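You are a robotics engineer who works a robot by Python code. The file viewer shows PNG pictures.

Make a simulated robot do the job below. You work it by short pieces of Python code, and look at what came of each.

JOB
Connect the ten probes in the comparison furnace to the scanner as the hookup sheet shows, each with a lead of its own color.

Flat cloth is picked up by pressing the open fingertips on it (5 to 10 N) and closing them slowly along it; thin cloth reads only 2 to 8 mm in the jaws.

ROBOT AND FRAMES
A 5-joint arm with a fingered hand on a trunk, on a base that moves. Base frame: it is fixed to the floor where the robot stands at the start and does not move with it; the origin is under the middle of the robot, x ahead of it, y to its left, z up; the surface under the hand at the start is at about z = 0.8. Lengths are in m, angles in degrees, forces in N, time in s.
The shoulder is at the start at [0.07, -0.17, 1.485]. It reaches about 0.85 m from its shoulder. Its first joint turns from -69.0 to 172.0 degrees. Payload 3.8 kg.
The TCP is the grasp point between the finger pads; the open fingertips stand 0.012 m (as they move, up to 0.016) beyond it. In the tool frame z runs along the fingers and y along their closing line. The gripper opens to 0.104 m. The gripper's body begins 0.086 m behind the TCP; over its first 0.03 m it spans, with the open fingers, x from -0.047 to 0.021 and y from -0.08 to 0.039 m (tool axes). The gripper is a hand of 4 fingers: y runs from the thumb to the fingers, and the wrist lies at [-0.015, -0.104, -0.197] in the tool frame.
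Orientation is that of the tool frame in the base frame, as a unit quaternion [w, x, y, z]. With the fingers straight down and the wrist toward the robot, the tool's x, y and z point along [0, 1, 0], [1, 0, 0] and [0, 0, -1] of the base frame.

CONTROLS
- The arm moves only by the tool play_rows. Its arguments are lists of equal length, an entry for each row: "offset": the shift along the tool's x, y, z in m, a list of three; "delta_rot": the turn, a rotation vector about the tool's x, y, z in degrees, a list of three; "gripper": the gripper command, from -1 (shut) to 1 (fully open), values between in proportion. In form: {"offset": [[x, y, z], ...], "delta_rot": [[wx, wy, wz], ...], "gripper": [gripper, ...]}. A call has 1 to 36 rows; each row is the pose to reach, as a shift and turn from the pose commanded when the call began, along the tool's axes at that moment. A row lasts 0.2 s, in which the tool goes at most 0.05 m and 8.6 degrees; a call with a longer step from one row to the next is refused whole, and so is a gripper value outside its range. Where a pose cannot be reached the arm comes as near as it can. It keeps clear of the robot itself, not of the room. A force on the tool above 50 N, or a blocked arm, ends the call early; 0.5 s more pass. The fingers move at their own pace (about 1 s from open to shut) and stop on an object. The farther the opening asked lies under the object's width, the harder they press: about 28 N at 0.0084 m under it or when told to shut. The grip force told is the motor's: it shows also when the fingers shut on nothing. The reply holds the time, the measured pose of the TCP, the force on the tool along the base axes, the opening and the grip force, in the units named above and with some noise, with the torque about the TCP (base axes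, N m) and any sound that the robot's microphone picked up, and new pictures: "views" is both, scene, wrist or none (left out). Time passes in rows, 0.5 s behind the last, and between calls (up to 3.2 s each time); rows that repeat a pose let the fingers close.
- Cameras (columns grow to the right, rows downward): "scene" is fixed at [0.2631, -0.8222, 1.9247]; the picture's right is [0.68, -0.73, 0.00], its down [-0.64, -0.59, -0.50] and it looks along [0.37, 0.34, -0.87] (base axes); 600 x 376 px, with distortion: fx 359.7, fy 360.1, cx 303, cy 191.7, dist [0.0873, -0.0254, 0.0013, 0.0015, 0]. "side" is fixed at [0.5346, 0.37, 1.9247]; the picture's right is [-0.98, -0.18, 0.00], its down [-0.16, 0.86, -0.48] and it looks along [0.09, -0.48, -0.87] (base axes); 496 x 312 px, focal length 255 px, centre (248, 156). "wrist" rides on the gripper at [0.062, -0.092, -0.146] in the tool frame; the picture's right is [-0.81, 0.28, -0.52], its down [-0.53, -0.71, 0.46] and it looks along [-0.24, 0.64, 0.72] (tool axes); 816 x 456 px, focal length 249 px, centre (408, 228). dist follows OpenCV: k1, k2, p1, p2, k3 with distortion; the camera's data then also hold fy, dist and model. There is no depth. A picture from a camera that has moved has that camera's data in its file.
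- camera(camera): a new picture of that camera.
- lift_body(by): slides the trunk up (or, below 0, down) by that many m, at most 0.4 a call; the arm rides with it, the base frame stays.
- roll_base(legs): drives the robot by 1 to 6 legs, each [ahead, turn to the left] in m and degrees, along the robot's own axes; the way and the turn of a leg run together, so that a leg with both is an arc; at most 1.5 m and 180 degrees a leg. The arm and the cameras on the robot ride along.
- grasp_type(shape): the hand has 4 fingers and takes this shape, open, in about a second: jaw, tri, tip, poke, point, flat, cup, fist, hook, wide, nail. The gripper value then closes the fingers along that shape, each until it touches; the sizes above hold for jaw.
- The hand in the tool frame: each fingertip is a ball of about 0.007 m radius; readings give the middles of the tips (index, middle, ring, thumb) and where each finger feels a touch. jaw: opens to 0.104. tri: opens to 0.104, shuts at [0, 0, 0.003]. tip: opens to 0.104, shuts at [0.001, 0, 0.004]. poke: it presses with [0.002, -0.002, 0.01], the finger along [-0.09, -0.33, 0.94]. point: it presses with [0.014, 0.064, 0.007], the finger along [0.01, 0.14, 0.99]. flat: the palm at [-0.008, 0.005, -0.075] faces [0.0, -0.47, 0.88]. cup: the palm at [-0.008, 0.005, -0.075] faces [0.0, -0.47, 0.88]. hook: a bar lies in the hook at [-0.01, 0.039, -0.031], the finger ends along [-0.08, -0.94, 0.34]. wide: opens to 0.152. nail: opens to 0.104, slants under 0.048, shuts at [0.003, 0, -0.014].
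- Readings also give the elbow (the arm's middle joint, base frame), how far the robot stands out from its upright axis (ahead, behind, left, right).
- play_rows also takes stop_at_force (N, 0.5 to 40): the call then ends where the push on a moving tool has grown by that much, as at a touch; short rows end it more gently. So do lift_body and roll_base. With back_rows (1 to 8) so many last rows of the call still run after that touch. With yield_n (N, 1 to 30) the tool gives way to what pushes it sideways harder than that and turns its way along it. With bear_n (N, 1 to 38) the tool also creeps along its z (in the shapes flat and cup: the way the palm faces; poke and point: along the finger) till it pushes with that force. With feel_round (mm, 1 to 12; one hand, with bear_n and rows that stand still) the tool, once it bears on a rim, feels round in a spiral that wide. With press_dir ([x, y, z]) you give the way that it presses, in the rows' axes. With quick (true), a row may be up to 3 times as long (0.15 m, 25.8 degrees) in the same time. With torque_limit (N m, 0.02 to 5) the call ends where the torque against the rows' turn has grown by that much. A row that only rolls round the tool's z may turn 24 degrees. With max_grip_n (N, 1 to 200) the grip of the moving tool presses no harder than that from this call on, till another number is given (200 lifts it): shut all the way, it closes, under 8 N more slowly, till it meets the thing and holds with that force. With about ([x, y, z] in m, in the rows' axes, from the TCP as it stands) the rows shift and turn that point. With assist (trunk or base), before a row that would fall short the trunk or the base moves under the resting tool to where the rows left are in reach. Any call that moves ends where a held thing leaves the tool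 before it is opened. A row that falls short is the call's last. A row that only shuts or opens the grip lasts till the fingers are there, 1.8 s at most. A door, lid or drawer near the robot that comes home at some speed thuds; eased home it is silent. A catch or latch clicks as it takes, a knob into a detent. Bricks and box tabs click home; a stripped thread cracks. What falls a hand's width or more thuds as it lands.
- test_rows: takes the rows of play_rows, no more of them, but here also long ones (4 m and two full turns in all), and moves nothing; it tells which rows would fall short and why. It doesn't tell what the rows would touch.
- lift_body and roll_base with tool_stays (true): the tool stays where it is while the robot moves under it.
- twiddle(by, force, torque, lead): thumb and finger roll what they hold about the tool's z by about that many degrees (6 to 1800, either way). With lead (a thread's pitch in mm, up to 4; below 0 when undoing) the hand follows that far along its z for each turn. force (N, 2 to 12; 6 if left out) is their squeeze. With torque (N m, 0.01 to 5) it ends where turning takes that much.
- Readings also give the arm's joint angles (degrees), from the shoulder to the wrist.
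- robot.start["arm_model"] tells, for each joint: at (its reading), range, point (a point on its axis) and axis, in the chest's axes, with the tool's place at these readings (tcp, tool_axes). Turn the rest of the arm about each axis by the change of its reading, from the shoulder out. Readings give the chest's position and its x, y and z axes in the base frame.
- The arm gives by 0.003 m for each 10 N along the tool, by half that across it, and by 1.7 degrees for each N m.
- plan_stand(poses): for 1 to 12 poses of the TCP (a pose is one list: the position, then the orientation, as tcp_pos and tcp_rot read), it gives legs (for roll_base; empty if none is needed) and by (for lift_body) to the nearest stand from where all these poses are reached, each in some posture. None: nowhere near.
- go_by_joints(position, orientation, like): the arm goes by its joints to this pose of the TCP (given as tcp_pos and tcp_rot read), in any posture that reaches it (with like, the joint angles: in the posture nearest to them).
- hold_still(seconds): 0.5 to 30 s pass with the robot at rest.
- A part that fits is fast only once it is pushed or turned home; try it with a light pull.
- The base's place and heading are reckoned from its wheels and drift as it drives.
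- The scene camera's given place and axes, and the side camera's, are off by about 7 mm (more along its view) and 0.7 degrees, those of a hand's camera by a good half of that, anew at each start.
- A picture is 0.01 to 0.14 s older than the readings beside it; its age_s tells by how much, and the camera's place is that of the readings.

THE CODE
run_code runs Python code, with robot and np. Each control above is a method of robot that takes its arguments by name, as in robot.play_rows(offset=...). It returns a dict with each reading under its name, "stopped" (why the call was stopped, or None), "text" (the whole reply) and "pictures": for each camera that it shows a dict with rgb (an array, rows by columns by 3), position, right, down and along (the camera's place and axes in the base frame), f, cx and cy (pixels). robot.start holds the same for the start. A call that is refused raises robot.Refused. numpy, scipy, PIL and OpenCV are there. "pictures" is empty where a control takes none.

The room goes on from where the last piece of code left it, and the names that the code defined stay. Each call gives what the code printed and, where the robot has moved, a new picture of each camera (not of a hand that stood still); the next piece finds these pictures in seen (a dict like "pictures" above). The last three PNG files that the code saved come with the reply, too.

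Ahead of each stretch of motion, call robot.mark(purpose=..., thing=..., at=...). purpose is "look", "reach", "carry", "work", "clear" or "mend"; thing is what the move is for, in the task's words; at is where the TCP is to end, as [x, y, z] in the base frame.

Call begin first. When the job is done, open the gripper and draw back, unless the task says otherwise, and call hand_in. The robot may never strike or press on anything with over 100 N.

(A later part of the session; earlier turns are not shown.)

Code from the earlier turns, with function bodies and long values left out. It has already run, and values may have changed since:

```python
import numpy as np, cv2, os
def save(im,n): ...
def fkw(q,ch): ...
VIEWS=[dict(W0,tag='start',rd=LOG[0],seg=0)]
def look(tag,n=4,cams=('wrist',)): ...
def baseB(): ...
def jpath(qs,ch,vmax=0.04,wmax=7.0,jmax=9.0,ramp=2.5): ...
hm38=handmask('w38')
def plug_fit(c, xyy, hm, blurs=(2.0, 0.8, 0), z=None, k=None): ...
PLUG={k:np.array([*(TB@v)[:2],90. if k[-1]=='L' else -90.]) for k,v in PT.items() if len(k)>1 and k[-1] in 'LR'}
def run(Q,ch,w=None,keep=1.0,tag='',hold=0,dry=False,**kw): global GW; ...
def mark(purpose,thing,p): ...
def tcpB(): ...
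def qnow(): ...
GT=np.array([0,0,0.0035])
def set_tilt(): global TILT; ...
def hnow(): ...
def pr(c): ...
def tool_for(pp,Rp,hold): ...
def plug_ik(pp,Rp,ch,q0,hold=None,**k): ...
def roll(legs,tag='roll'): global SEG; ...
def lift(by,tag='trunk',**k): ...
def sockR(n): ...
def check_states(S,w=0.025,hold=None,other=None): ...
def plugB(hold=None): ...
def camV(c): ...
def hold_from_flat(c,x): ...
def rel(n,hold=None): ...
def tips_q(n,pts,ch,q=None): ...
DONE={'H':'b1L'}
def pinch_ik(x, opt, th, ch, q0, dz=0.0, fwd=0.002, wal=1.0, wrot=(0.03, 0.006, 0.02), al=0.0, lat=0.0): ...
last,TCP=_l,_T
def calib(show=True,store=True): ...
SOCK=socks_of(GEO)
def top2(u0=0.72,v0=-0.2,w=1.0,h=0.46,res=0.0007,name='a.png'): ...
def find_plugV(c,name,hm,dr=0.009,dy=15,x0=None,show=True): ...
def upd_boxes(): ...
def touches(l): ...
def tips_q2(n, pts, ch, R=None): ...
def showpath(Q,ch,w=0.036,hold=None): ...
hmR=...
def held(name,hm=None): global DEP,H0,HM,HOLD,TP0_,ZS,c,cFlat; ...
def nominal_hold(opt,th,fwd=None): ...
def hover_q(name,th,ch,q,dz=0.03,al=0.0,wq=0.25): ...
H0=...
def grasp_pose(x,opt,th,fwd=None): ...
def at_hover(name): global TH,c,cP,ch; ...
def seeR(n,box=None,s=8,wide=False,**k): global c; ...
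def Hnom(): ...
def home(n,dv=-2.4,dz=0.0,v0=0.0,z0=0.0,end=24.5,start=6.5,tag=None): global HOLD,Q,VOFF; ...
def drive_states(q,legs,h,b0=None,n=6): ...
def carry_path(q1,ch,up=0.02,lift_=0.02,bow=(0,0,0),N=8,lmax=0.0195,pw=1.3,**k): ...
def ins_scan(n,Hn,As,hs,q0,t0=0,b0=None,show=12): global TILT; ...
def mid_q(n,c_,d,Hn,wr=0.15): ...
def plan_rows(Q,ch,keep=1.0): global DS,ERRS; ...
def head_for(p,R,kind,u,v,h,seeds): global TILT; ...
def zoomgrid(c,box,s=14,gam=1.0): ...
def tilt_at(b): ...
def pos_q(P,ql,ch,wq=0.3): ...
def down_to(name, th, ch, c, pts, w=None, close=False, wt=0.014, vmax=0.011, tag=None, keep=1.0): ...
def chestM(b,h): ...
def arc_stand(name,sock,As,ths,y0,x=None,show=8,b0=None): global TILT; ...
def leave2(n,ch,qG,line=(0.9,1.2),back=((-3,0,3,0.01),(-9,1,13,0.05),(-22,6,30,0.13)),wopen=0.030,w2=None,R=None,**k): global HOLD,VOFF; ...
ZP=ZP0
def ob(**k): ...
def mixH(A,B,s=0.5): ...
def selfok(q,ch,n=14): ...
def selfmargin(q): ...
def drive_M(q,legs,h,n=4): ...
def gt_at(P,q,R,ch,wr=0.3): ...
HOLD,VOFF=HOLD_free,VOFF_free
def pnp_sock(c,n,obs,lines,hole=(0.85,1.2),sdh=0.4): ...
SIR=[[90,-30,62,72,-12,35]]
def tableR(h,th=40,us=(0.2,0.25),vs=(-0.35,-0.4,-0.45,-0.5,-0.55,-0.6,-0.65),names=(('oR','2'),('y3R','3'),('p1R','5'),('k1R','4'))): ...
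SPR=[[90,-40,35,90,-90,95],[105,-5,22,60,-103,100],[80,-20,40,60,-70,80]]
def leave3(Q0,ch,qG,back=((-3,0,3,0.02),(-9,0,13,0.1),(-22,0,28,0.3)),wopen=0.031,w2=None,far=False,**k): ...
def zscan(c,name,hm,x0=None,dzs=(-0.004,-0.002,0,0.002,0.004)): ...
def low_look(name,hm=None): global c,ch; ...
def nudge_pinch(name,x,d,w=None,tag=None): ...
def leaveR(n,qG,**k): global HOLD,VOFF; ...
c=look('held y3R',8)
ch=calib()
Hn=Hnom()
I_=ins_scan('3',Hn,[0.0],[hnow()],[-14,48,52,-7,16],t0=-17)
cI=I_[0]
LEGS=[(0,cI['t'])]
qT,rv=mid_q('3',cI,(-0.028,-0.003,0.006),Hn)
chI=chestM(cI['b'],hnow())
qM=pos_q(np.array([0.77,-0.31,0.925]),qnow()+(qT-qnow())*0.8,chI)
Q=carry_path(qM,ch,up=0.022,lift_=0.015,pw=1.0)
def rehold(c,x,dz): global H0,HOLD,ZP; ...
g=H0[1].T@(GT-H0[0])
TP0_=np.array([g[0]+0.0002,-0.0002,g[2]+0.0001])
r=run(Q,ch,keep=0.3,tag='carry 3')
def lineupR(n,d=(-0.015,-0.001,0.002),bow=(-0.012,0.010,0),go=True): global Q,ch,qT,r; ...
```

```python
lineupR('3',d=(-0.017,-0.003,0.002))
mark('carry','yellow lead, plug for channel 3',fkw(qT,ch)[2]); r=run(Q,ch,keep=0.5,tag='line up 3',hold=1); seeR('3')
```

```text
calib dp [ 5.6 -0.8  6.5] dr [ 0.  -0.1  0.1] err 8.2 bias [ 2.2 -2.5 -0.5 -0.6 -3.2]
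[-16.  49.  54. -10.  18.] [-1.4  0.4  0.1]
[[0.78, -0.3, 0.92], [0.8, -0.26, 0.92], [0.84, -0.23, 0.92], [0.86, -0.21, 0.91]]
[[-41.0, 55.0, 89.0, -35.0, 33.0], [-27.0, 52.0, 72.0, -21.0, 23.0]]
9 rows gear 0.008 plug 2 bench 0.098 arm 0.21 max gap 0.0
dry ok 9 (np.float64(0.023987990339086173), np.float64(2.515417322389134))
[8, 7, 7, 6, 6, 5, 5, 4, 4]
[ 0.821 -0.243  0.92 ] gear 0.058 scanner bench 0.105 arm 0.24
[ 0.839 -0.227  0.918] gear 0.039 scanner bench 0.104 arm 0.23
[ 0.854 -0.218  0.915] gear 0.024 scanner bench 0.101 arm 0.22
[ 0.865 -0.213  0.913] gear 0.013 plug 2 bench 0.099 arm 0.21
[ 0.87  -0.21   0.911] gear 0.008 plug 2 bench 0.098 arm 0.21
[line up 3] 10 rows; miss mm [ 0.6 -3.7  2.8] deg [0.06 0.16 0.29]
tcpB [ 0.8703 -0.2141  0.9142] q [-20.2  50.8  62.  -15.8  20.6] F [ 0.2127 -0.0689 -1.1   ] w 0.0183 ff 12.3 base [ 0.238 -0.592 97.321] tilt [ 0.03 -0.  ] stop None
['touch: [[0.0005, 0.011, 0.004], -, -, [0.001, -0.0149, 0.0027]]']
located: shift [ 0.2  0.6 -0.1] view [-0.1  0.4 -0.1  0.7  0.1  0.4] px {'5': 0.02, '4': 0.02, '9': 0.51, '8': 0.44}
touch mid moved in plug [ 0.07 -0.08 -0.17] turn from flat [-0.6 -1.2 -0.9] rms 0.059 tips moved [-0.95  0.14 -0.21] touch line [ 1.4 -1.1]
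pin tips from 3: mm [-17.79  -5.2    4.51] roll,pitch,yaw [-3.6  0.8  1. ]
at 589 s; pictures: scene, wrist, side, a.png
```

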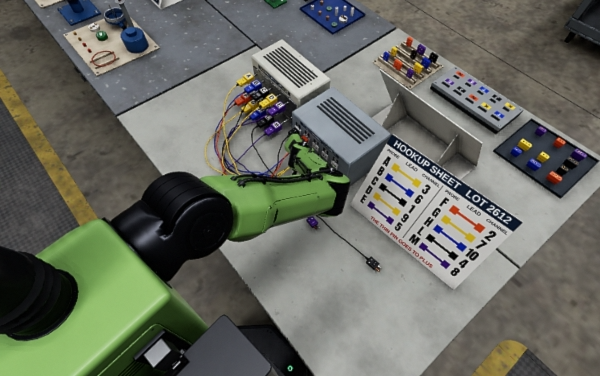

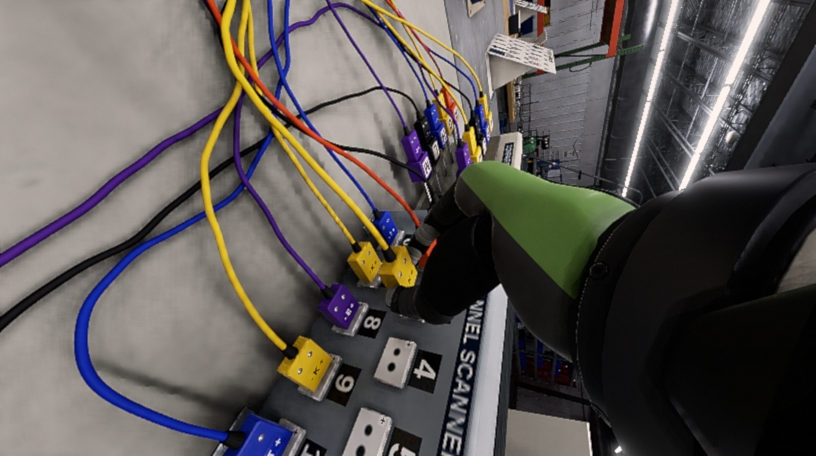

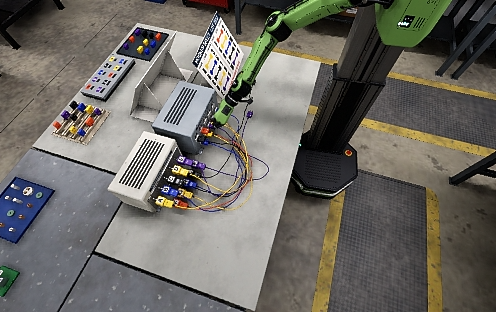

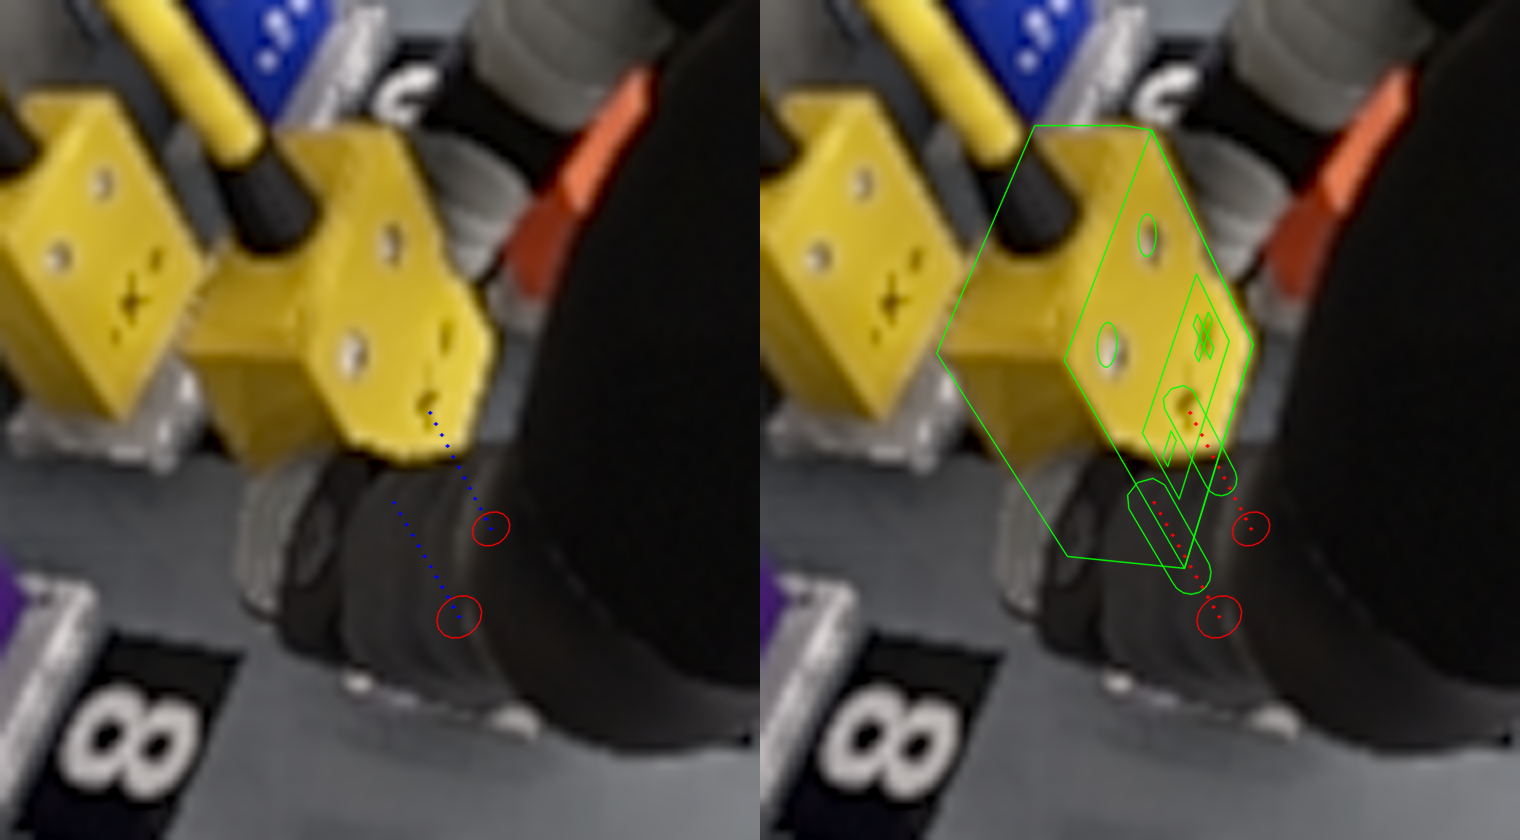

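```python
c3a=c; ch=calib(); tp,_=rel('3'); end=np.array([-3,-0.1,0.1]); pts=[end+(tp-end)*[a,b,b] for a,b in((0.65,0.45),(0.28,0.1))]+[end]
Q,rv=tips_q('3',pts,ch); Q=jpath([qnow()]+Q,ch,vmax=0.009,wmax=3,jmax=4,ramp=2.5); print(rv.round(1))
mark('work','yellow lead, plug into channel 3',fkw(Q[-1],ch)[2]); r=run(Q,ch,keep=1.0,tag='aim 3',hold=1); seeR('3')
```

```text
calib dp [1.4 2.5 0.5] dr [-0.  -0.2 -0.3] err 2.6 bias [-0.4 -0.1  0.6  0.1 -0.1]
pin tips from 3: mm [-17.79  -5.2    4.51] roll,pitch,yaw [-3.6  0.8  1. ]
[-2.1  0.5  0.1]
[aim 3] 6 rows; miss mm [0.4 0.6 0.9] deg [-0.03 -0.09 -0.32]
tcpB [ 0.8852 -0.2074  0.9107] q [-16.2  49.6  55.6 -12.2  18.7] F [-0.0397 -0.4104  0.5   ] w 0.0183 ff 12.8 base [ 0.237 -0.59  97.214] tilt [ 0.03 -0.  ] stop None
['touch: [[0.0025, 0.0114, 0.0038], -, -, [0.0008, -0.0152, 0.0036]]']
located: shift [-0.4  0.   0.1] view [-0.   0.1 -0.8  0.3  0.6  0.1] px {'5': 0.01, '4': 0.08, '9': 0.57, '8': 0.22}
touch mid moved in plug [-0.12 -0.15 -0.61] turn from flat [ 0.5 -0.5 -1.8] rms 0.051 tips moved [-0.32 -0.3  -0.75] touch line [-5.  -3.5]
pin tips from 3: mm [-3.   -0.3  -0.43] roll,pitch,yaw [-1.   1.2 -1.1]
at 591 s; pictures: scene, wrist, side, a.png
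```

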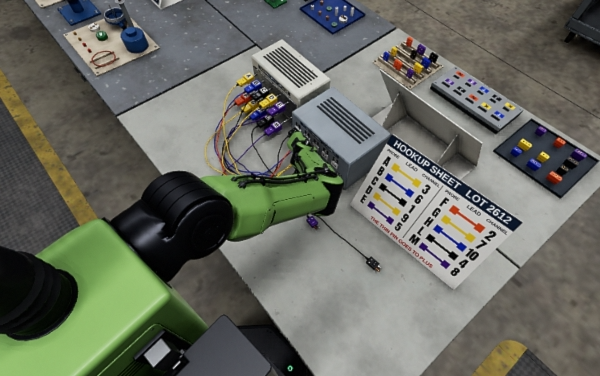

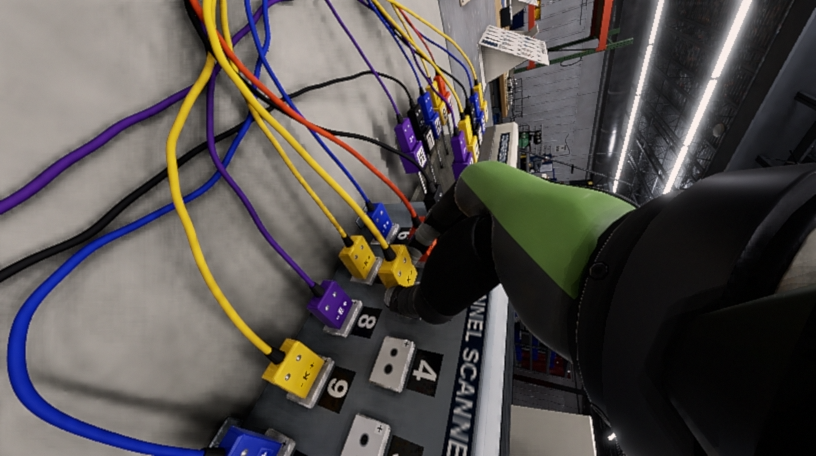

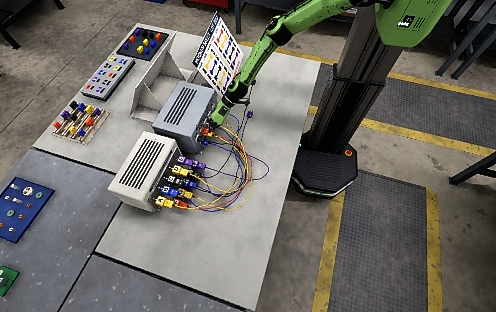

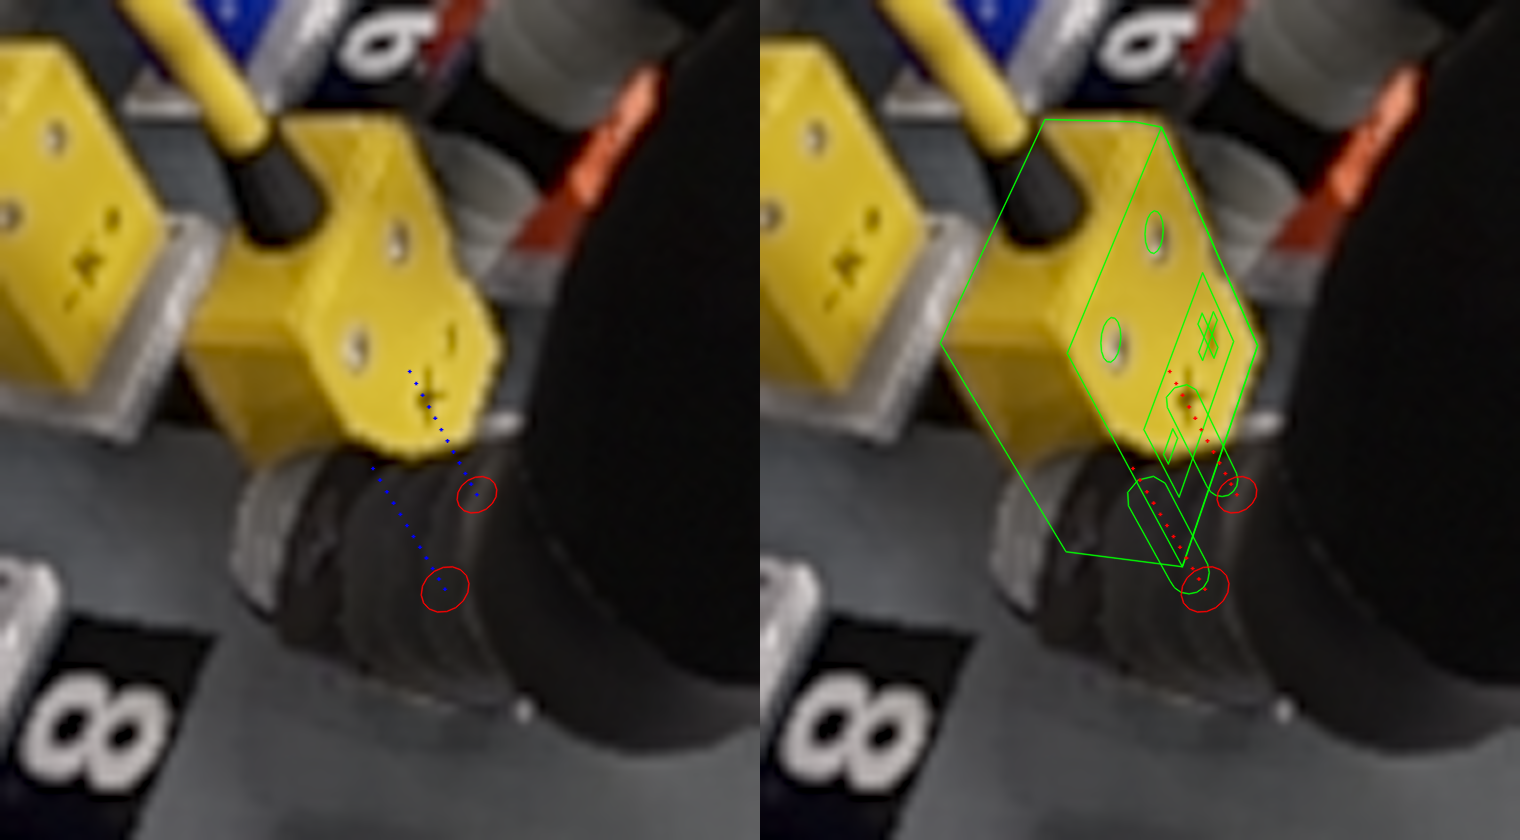

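```python
c3b=c; ch=calib(); HOLD_free=HOLD; VOFF_free=VOFF.copy(); Rk=plugB()[1]
Q=tips_q2('3',[(-1.8,-0.05,0.05),(-0.2,0,0.1),(1.5,0,0.1),(3.3,0,0.1),(5,-0.05,0.1)],ch,R=Rk); r=run(Q,ch,tag='feed 3',hold=1,keep=1.0); seeR('3'); print(last['ft_torque'])
```

```text
calib dp [ 0.6  1.6 -0.3] dr [ 0.  -0.1  0. ] err 1.7 bias [-0.3 -0.   0.7 -0.4  0.1]
[feed 3] 6 rows; miss mm [-0.7  0.4 -1.3] deg [-0.16 -0.05  0.19]
tcpB [ 0.8924 -0.2068  0.9098] q [-15.1  49.5  53.2 -10.1  18.1] F [-3.4027  1.1053  0.2   ] w 0.018 ff 27.4 base [ 0.237 -0.59  97.27 ] tilt [0.01 0.02] stop None
['touch: [[0.0011, 0.0109, 0.0044], -, -, [0.0023, -0.0141, 0.0029]]']
located: shift [-0.3 -0.   0. ] view [-0.2 -0.   0.3  0.3 -0.2  0. ] px {'5': 0.05, '4': 0.03, '9': 0.5, '8': 0.31}
touch mid moved in plug [-0.12 -0.22 -0.77] turn from flat [ 2.2 -0.4 -3.1] rms 0.047 tips moved [-0.09 -0.22  0.13] touch line [ 0.7 -3.2]
pin tips from 3: mm [4.02 0.1  0.15] roll,pitch,yaw [ 1.2  1.  -2.2]
[0.03, 0.02, 0.04]
at 593 s; pictures: scene, wrist, side, a.png
```

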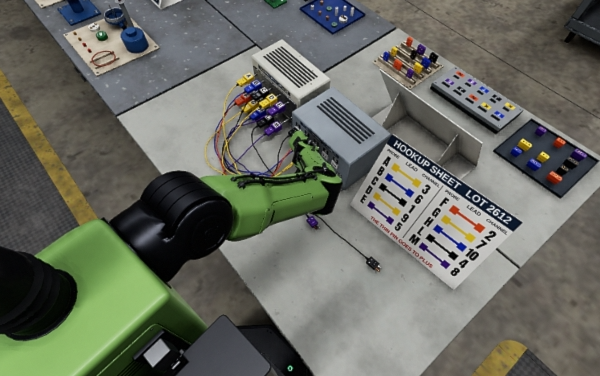

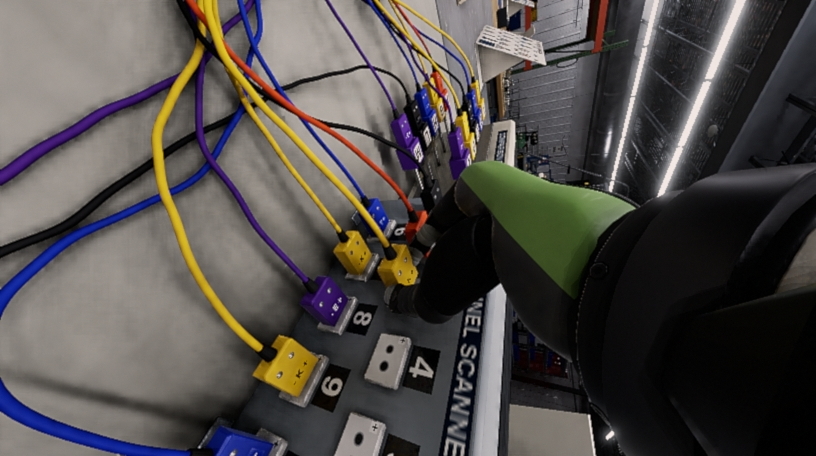

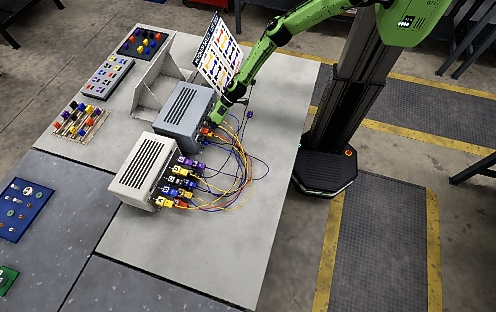

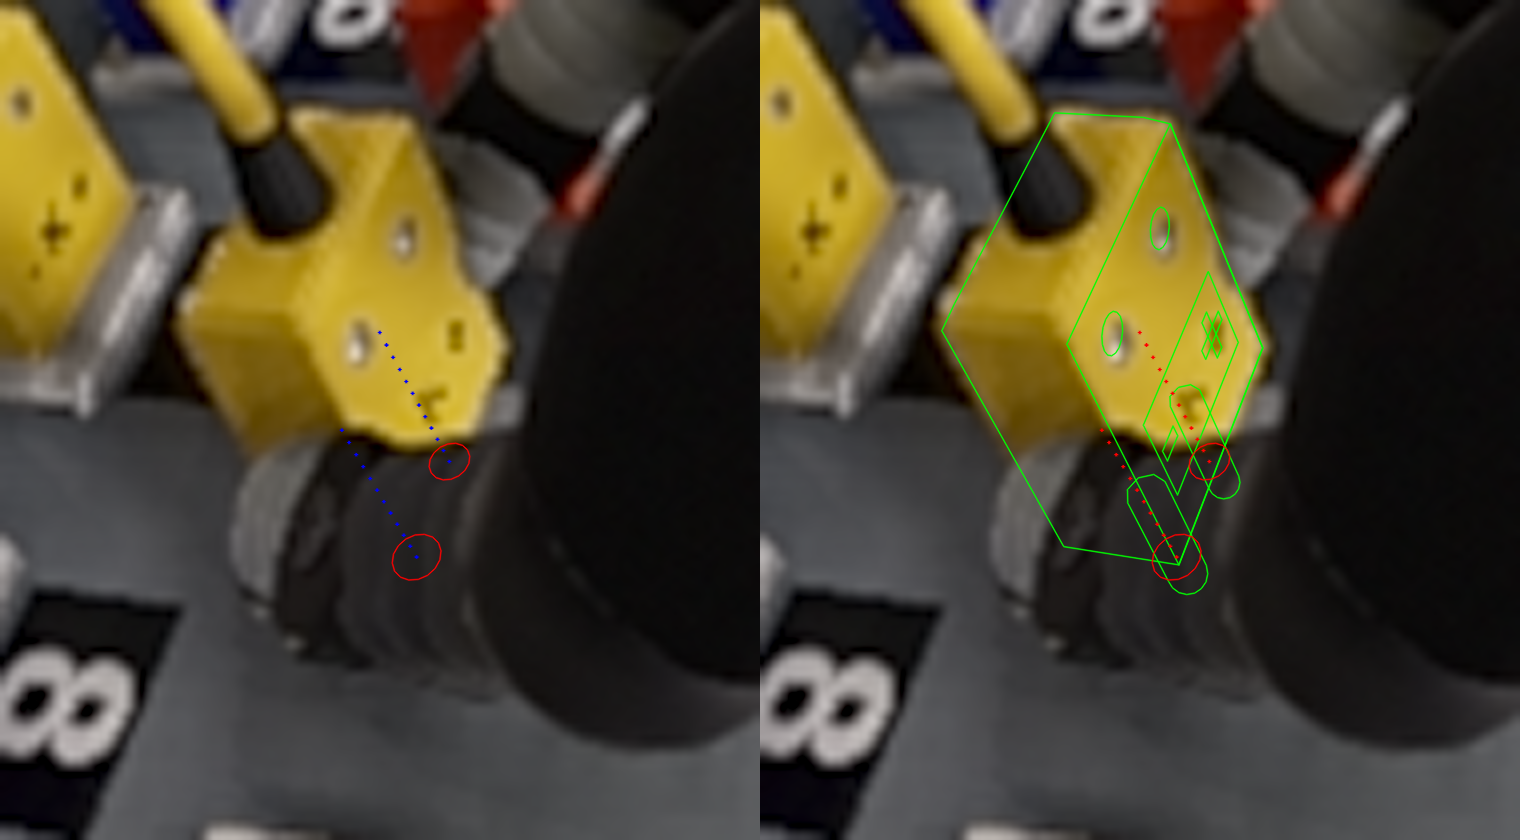

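```python
c3c=c; r=home('3',dv=-2.9,v0=-0.8,z0=-0.2,end=24.5)
c=look('at 3',8); save(zoomgrid(c,(355,220,450,320),s=9,gam=0.8),'a.png'); print(last['text'].split('\n')[3:5])
```

```text
[home 3] 8 rows; miss mm [-8.   3.7  0.4] deg [0.11 0.4  0.23]
tcpB [ 0.9044 -0.2078  0.9107] q [-13.   49.2  47.4  -4.3  16.4] F [-16.1456   1.1     -2.5   ] w 0.017 ff 28.0 base [ 0.237 -0.591 97.293] tilt [-0.13  0.03] stop None
['touch: [[0.0002, 0.0119, 0.0042], -, -, [0.0031, -0.0145, 0.0023]]', 'heard: snap']
['wrist_force: [-15.8, 3.5, -2.5]', 'ft_torque: [-0.08, 0.06, 0.11]']
at 595 s; pictures: scene, wrist, side, a.png
```

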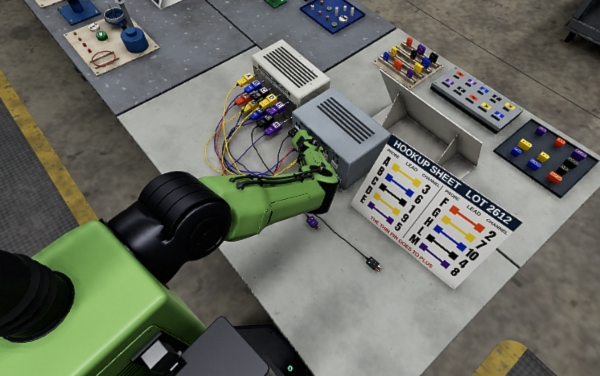

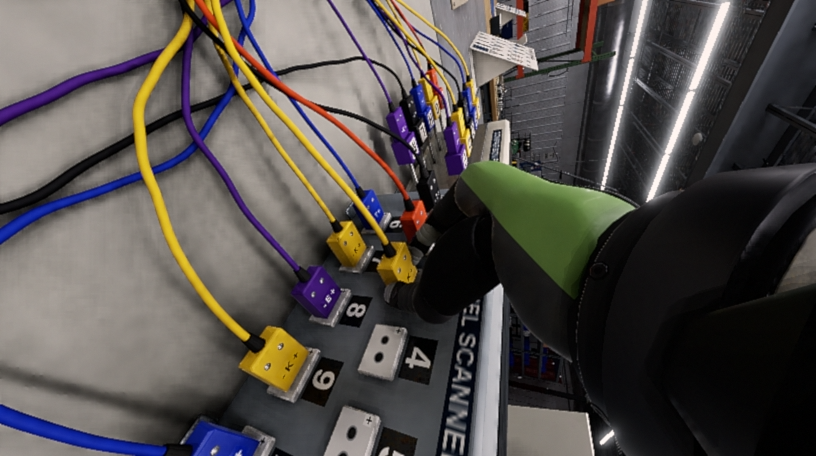

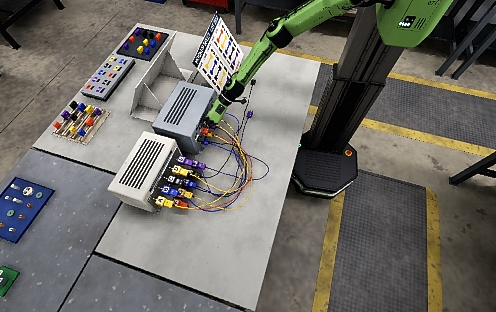

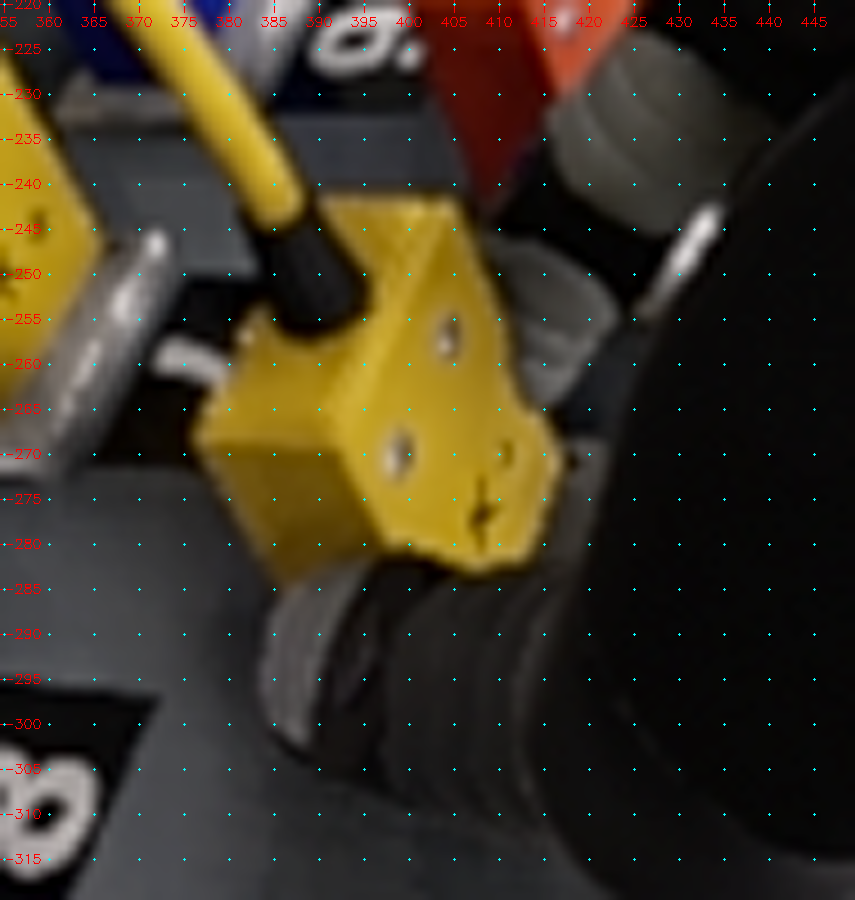

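```python
DONE['3']='y3R'; upd_boxes(); TILT=tilt_at(baseB()); b0=baseB(); NAME='p1R'
top2(u0=0.76,v0=-0.45,w=0.5,h=0.2,res=0.0004)
for h in (1.39,1.405,1.42,1.435):
    print(h,[ (lab,round(x['b'][2],1),round(x['qc'],1)) for lab,x in [(lab,head_for(*G_,kind,b0[0],b0[1],h,sd)) for lab,G_,kind,sd in (('p1R',grasp_pose(PLUG['p1R'],'R',40),'pick',SPR),('5',tool_for(SOCK['5']-[0.006,0,0],sockR('5'),nominal_hold('R',40)),'ins',SIR),('k1R',grasp_pose(PLUG['k1R'],'R',40),'pick',SPR),('4',tool_for(SOCK['4']-[0.006,0,0],sockR('4'),nominal_hold('R',40)),'ins',SIR))]])
print(b0)
```

```text
1.39 [('p1R', np.float64(95.4), np.float64(0.5)), ('5', np.float64(82.2), np.float64(1.3)), ('k1R', np.float64(82.1), np.float64(0.6)), ('4', np.float64(88.0), np.float64(1.1))]
1.405 [('p1R', np.float64(96.7), np.float64(0.5)), ('5', np.float64(82.8), np.float64(1.3)), ('k1R', np.float64(84.8), np.float64(0.5)), ('4', np.float64(88.6), np.float64(1.1))]
1.42 [('p1R', np.float64(98.1), np.float64(0.5)), ('5', np.float64(83.4), np.float64(1.3)), ('k1R', np.float64(87.6), np.float64(0.5)), ('4', np.float64(89.0), np.float64(1.1))]
1.435 [('p1R', np.float64(99.6), np.float64(0.5)), ('5', np.float64(83.9), np.float64(1.4)), ('k1R', np.float64(90.6), np.float64(0.5)), ('4', np.float64(89.4), np.float64(1.2))]
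[ 0.2374 -0.5906 97.2928]
at 595 s; pictures: a.png
```

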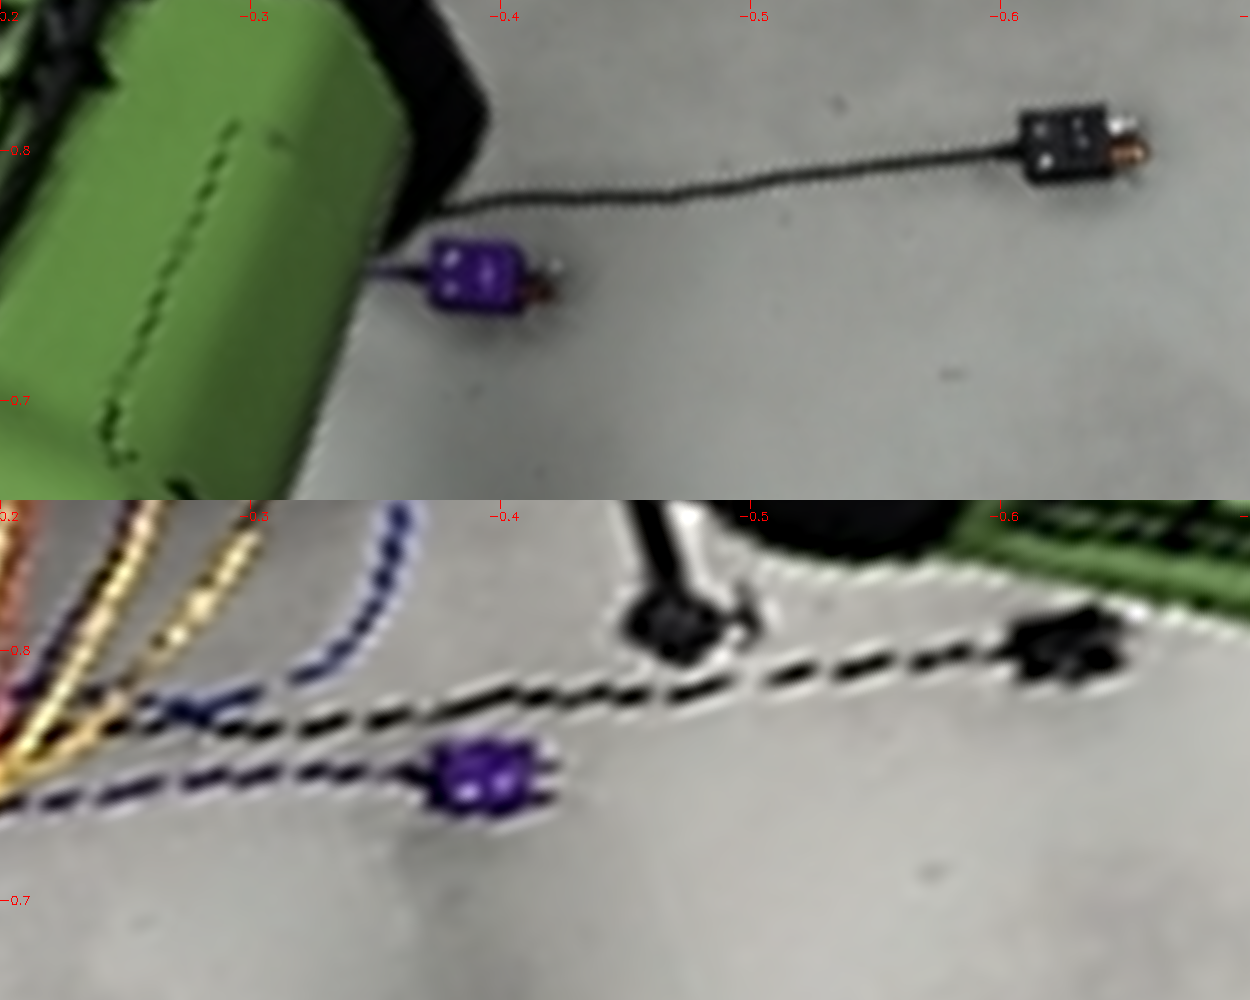

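```python
cm=[v for v in VIEWS if v['tag']=='at 3'][0]; PLUG['p1R']=find_plugV(cm,'p1R',hm38,dr=0.009)
HN=1.418; TH=40; chP=(ch[0]+[0,0,HN-hnow()],ch[1]); cP=head_for(*grasp_pose(PLUG['p1R'],'R',TH),'pick',b0[0],b0[1],HN,SPR); pr(cP)
q,e,rv=pinch_ik(PLUG['p1R'],'R',TH,chP,cP['q'],wrot=(0.03,0.02,0.012)); print(q.round(),rv.round(1)); cP['q']=q
qH=hover_q(NAME,TH,chP,q,dz=0.022,al=0.001); print(qH.round())
Q,W=leaveR('3',qH,w2=0.031,lift_=0.012); showpath(Q[5:],ch,0.034); run(Q,ch,w=W,keep=0.3,dry=True); print(ERRS)
print(check_states([(qH,(ch[0]+[0,0,s*(HN-hnow())],ch[1])) for s in (0,0.5,1)],0.031))
for q in Q[3:12]: print(fkw(q,ch)[2].round(4),q.round(),check_states([(q,ch)],0.031))
```

```text
p1R [  0.7507  -0.3908 -92.0669] sd [0.03 0.03 0.07] rms 0.042 seen 0.97 moved [ 1.7  0.2 -1.1]
a 0.000 t 0.0 h 1.418 b [ 0.237 -0.591 97.498] q [-11.  35.  65. -93.  80.] k [-0.4  0.6 -0.9] ax [-0.5 -0.8  0.3] s 0.14 gap 2 qc 0.5 tot 0.5
[-11.  35.  65. -93.  80.] [-0.1  0.1 -0.2]
[-12.  36.  69. -99.  79.]
[[0.88, -0.21, 0.94], [0.87, -0.23, 0.94], [0.87, -0.25, 0.93], [0.85, -0.27, 0.93], [0.83, -0.3, 0.92], [0.81, -0.33, 0.92], [0.79, -0.36, 0.91], [0.76, -0.38, 0.9], [0.75, -0.39, 0.89]]
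[[-25.0, 55.0, 66.0, -16.0, 24.0], [-22.0, 52.0, 73.0, -45.0, 38.0], [-17.0, 47.0, 74.0, -71.0, 51.0], [-13.0, 40.0, 71.0, -91.0, 67.0], [-12.0, 36.0, 69.0, -99.0, 79.0]]
18 rows gear 0.011 plug 3 bench 0.082 arm 0.22 max gap 0.001
dry ok 23 (np.float64(0.021640763920880202), np.float64(6.908300948766688))
[2, 2, 2, 1, 2, 2, 2, 1, 1, 1, 2, 2, 2, 2, 2, 3, 3, 3, 3, 3, 3, 3, 3]
gear 0.073 plug 10 bench 0.022 arm 0.19
[ 0.9011 -0.2081  0.9137] [-15.  50.  50.  -6.  17.] gear 0.001 scanner bench 0.103 arm 0.19
[ 0.8965 -0.2081  0.9217] [-18.  51.  54.  -7.  18.] gear 0.005 plug 3 bench 0.110 arm 0.20
[ 0.8884 -0.2108  0.9323] [-22.  54.  60.  -9.  20.] gear 0.012 plug 3 bench 0.121 arm 0.21
[ 0.8755 -0.2107  0.9382] [-25.  55.  66. -16.  24.] gear 0.017 plug 3 bench 0.126 arm 0.22
[ 0.8763 -0.2209  0.9372] [-25.  55.  68. -23.  28.] gear 0.014 plug 3 bench 0.125 arm 0.22
[ 0.8748 -0.2316  0.9364] [-24.  54.  70. -31.  32.] gear 0.013 plug 3 bench 0.124 arm 0.23
[ 0.8697 -0.2402  0.9349] [-23.  53.  72. -38.  35.] gear 0.011 plug 3 bench 0.122 arm 0.23
[ 0.865  -0.251   0.9333] [-22.  52.  73. -45.  38.] gear 0.012 plug 3 bench 0.120 arm 0.24
[ 0.8586 -0.2619  0.9315] [-21.  51.  74. -52.  41.] gear 0.018 plug 3 bench 0.119 arm 0.24
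at 595 s; pictures: scene, wrist, side
```

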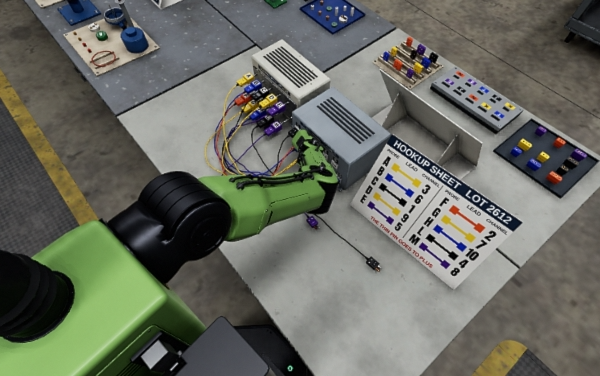

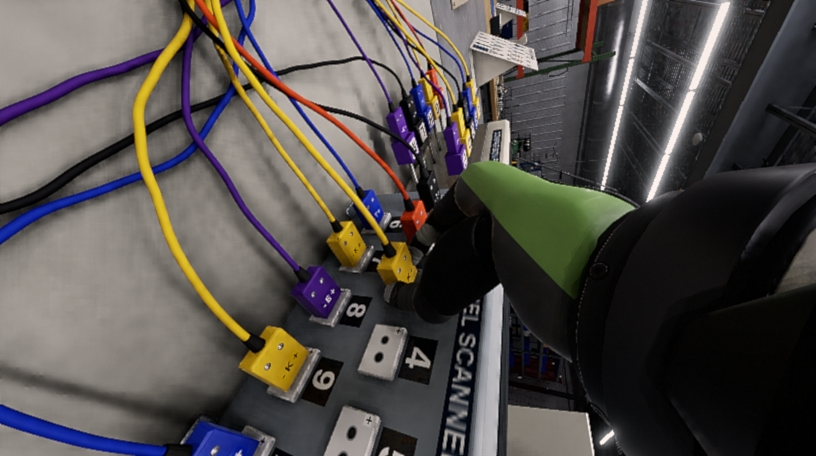

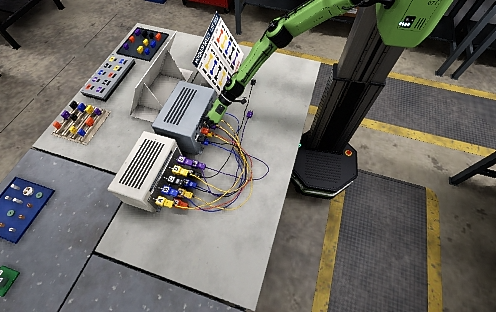

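```python
Q,W=leaveR('3',qH,w2=0.031,lift_=0.012,bow=(-0.022,0.008),wxy=0.6); showpath(Q[6:],ch,0.032)
mark('clear','yellow lead, plug in channel 3',fkw(qH,ch)[2]); r=run(Q,ch,w=W,keep=0.3,tag='leave 3')
if r and not r['stopped'] and tcpB()[0][2]+HN-hnow()>0.824:
    mark('reach','purple lead, plug for channel 5',fkw(qH,chP)[2]); lift(HN-hnow()); at_hover('p1R'); zscan(c,'p1R',hm38)
```

```text
[[0.86, -0.22, 0.94], [0.84, -0.24, 0.94], [0.83, -0.26, 0.93], [0.81, -0.28, 0.93], [0.8, -0.3, 0.92], [0.78, -0.32, 0.92], [0.76, -0.35, 0.91], [0.75, -0.38, 0.9], [0.75, -0.39, 0.89]]
[[-27.0, 55.0, 72.0, -24.0, 28.0], [-23.0, 50.0, 81.0, -55.0, 40.0], [-16.0, 44.0, 79.0, -78.0, 50.0], [-12.0, 39.0, 73.0, -94.0, 66.0], [-12.0, 36.0, 69.0, -99.0, 79.0]]
18 rows gear 0.015 plug 3 bench 0.082 arm 0.23 max gap 0.001
[leave 3] 24 rows; miss mm [-1.4  2.3 -3.3] deg [0.37 0.27 0.05]
tcpB [ 0.7491 -0.3911  0.8885] q [-11.8  36.1  68.9 -98.8  79.2] F [-0.069  -0.2127 -0.8   ] w 0.0346 ff 0.0 base [ 0.238 -0.591 97.293] tilt [0.02 0.  ] stop None
tcpB [ 0.7502 -0.3921  0.8292] q [-11.6  36.2  68.7 -99.1  79. ] F [-0.0448  0.2966  0.7   ] w 0.0346 ff 0.0 base [ 0.238 -0.591 97.293] tilt [ 0.01 -0.  ] stop None
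located: shift [-0.2 -0.1  0. ] view [ 0.1 -0.3  0.1  0.1 -0.3 -0.2] px {'5': 0.06, '9': 0.1, '10': 0.38}
p1R [  0.7507  -0.3901 -92.7103] sd [0.06 0.08 0.23] rms 0.034 seen 0.94 moved [ 0.1  0.8 -0.6]
calib dp [ 0.7 -1.3  1.8] dr [-0.  0. -0.] err 0.3 bias [-0.4 -0.1  0.7 -0.2  0.1]
GT from plug [-0.5 -4.6 19.1]
theta 37 [-13.  35.  68. -92.  82.] [ 0.6 -0.6  1.5]
theta 40 [-11.  35.  64. -93.  80.] [-0.  0. -0.]
theta 43 [ -8.  35.  61. -94.  78.] [-0.6  0.9 -1.6]
p1R [0.0393 0.0345 0.0335 0.0388 0.0468] best dz mm -0.89 pose [np.float64(0.7515), np.float64(-0.3914), np.float64(-92.8038)]
at 602 s; pictures: scene, wrist, side, a.png
```

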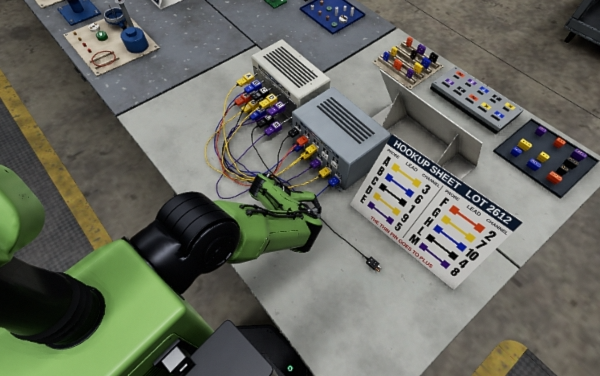

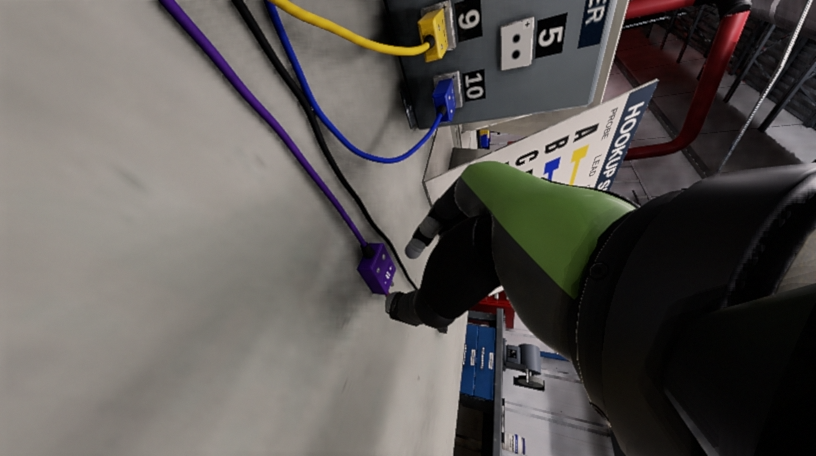

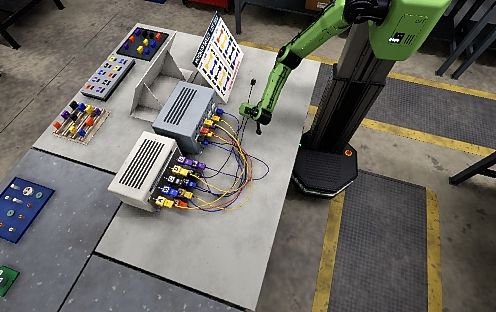

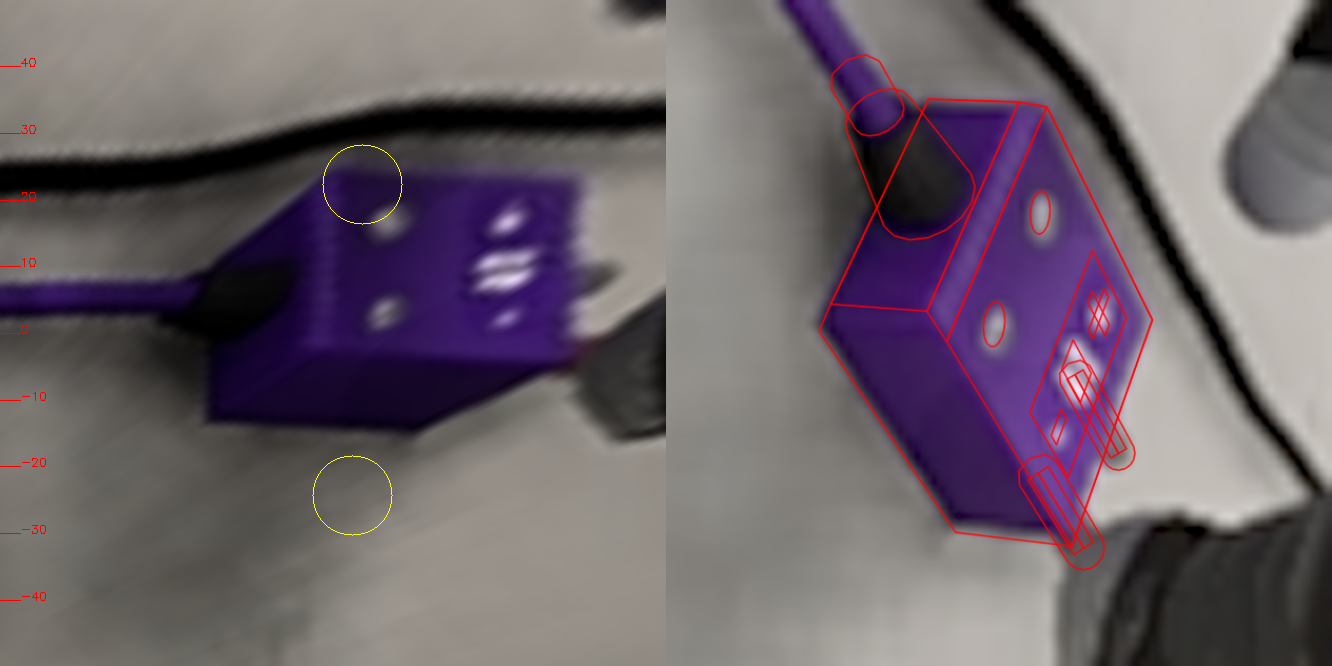

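```python
cH5=c; PLUG['p1R']=np.array([0.751,-0.3905,-92.6])
mark('reach','purple lead, plug for channel 5',grasp_pose(PLUG['p1R'],'R',TH)[0]); r=down_to('p1R',TH,ch,c,[(-0.0005,-0.0008,0.011),(-0.001,-0.001,0.0028)],tag='down p1R',vmax=0.009)
x=low_look('p1R',hm38)
```

```text
end [-11.  35.  65. -94.  80.] [-0. -0. -0.] [ 0.  -0.1  0. ]
[down p1R] 5 rows; miss mm [-0.3  0.2 -0.2] deg [-0.12  0.24  0.18]
tcpB [ 0.7496 -0.3907  0.8127] q [-11.   35.2  66.1 -94.9  79.8] F [ 0.7371 -0.1915 -0.7   ] w 0.0346 ff 0.1 base [ 0.238 -0.591 97.336] tilt [0.02 0.  ] stop None
located: shift [-0.2 -0.1  0. ] view [-0.3 -0.5 -0.2  0.4  0.1 -0.7] px {'9': 0.23, '5': 0.1, '10': 0.34}
p1R [  0.7513  -0.3912 -92.642 ] sd [0.08 0.1  0.3 ] rms 0.032 seen 0.82 moved [ 0.3 -0.7 -0. ]
calib dp [ 1.3 -1.5  2.3] dr [ 0.1 -0.2 -0.2] err 0.4 bias [-0.4 -0.1  0.8 -0.2 -0.2]
GT in plug [-14.9  -2.1   4.3] want (-13.5, 0, np.float64(2.0))
at 604 s; pictures: scene, wrist, side, a.png
```

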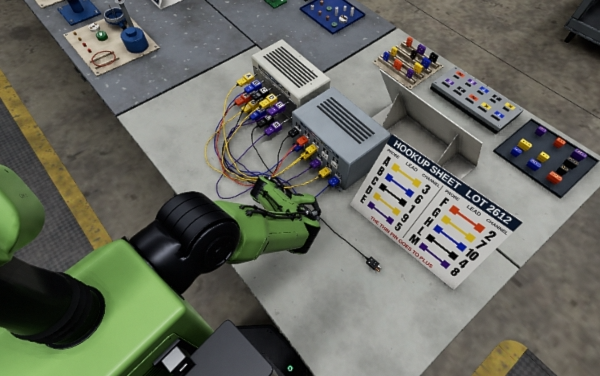

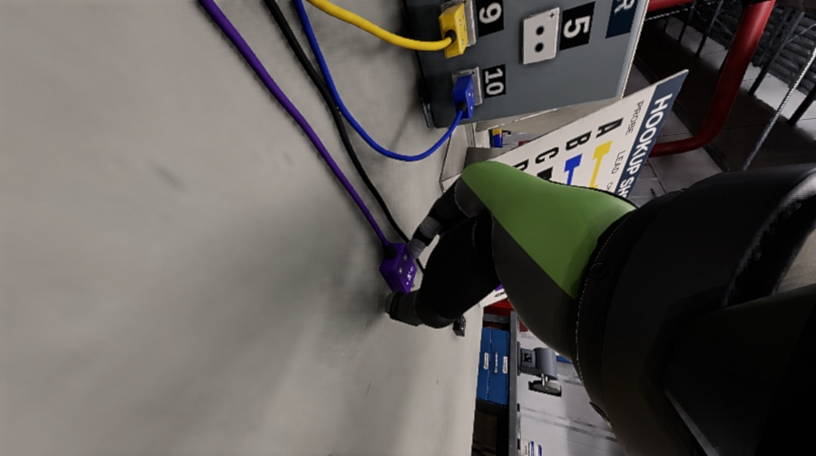

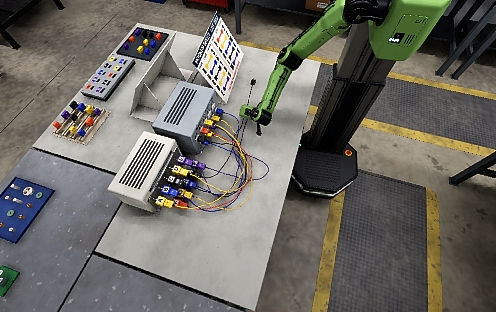

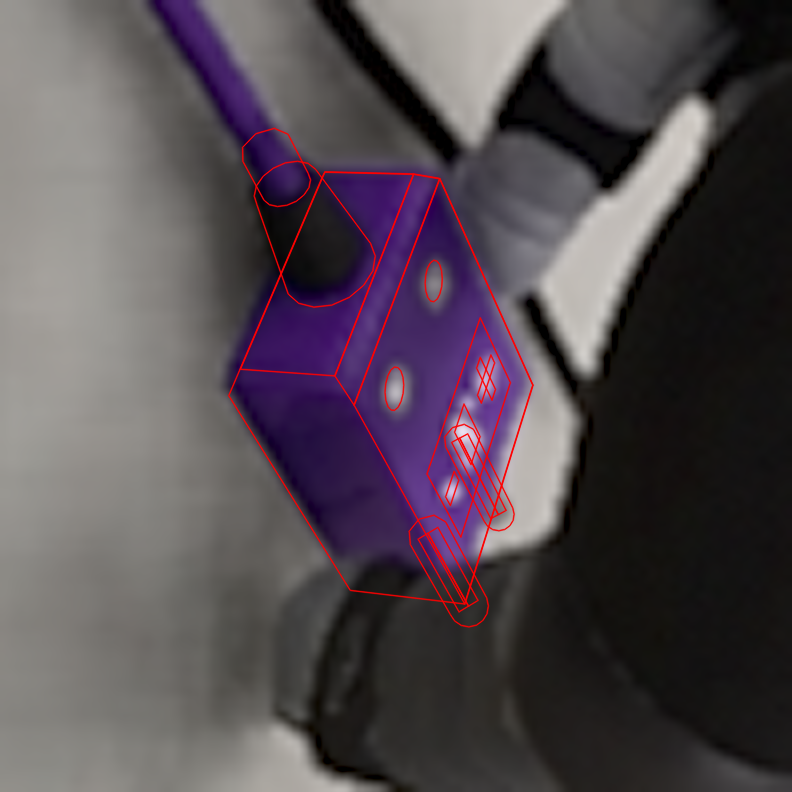

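```python
cL5=c; r=nudge_pinch('p1R',x,(0.2,1.0,-1.8)); PLUG['p1R']=x; c=look('held p1R',8); held('p1R'); print(last['fingertips'])
```

```text
[pinch p1R] 3 rows; miss mm [-0.7 -0.3  0.1] deg [-0.13 -0.07 -0.1 ]
tcpB [ 0.7498 -0.3915  0.811 ] q [-10.8  35.2  65.4 -94.4  79.7] F [-0.3267  0.1526 -0.7   ] w 0.0228 ff 27.9 base [ 0.238 -0.592 97.349] tilt [0.02 0.  ] stop None
['touch: [[-0.0003, 0.0146, 0.0027], -, -, [0.0007, -0.011, 0.0017]]']
located: shift [-0.1 -0.1  0. ] view [ 0.2 -0.2 -0.4  0.6  0.3 -0.1] px {'9': 0.03, '5': 0.06, '10': 0.44}
p1R [  0.7514  -0.3902 -93.2118] sd [0.08 0.11 0.35] rms 0.034 seen 0.75 moved [ 0.1  1.1 -0.6]
pinch in plug axes [-13.6  -1.1   2.3] skew -0.8 touches in plug [[-14.1, 13.5, 3.1], [-15.1, -12.1, 3.3]]
[[-0.0002, 0.0176, 0.0031], [-0.0086, -0.0028, -0.0497], [-0.0249, -0.0072, -0.058], [-0.0003, -0.016, 0.0019]]
at 605 s; pictures: scene, wrist, side, a.png
```

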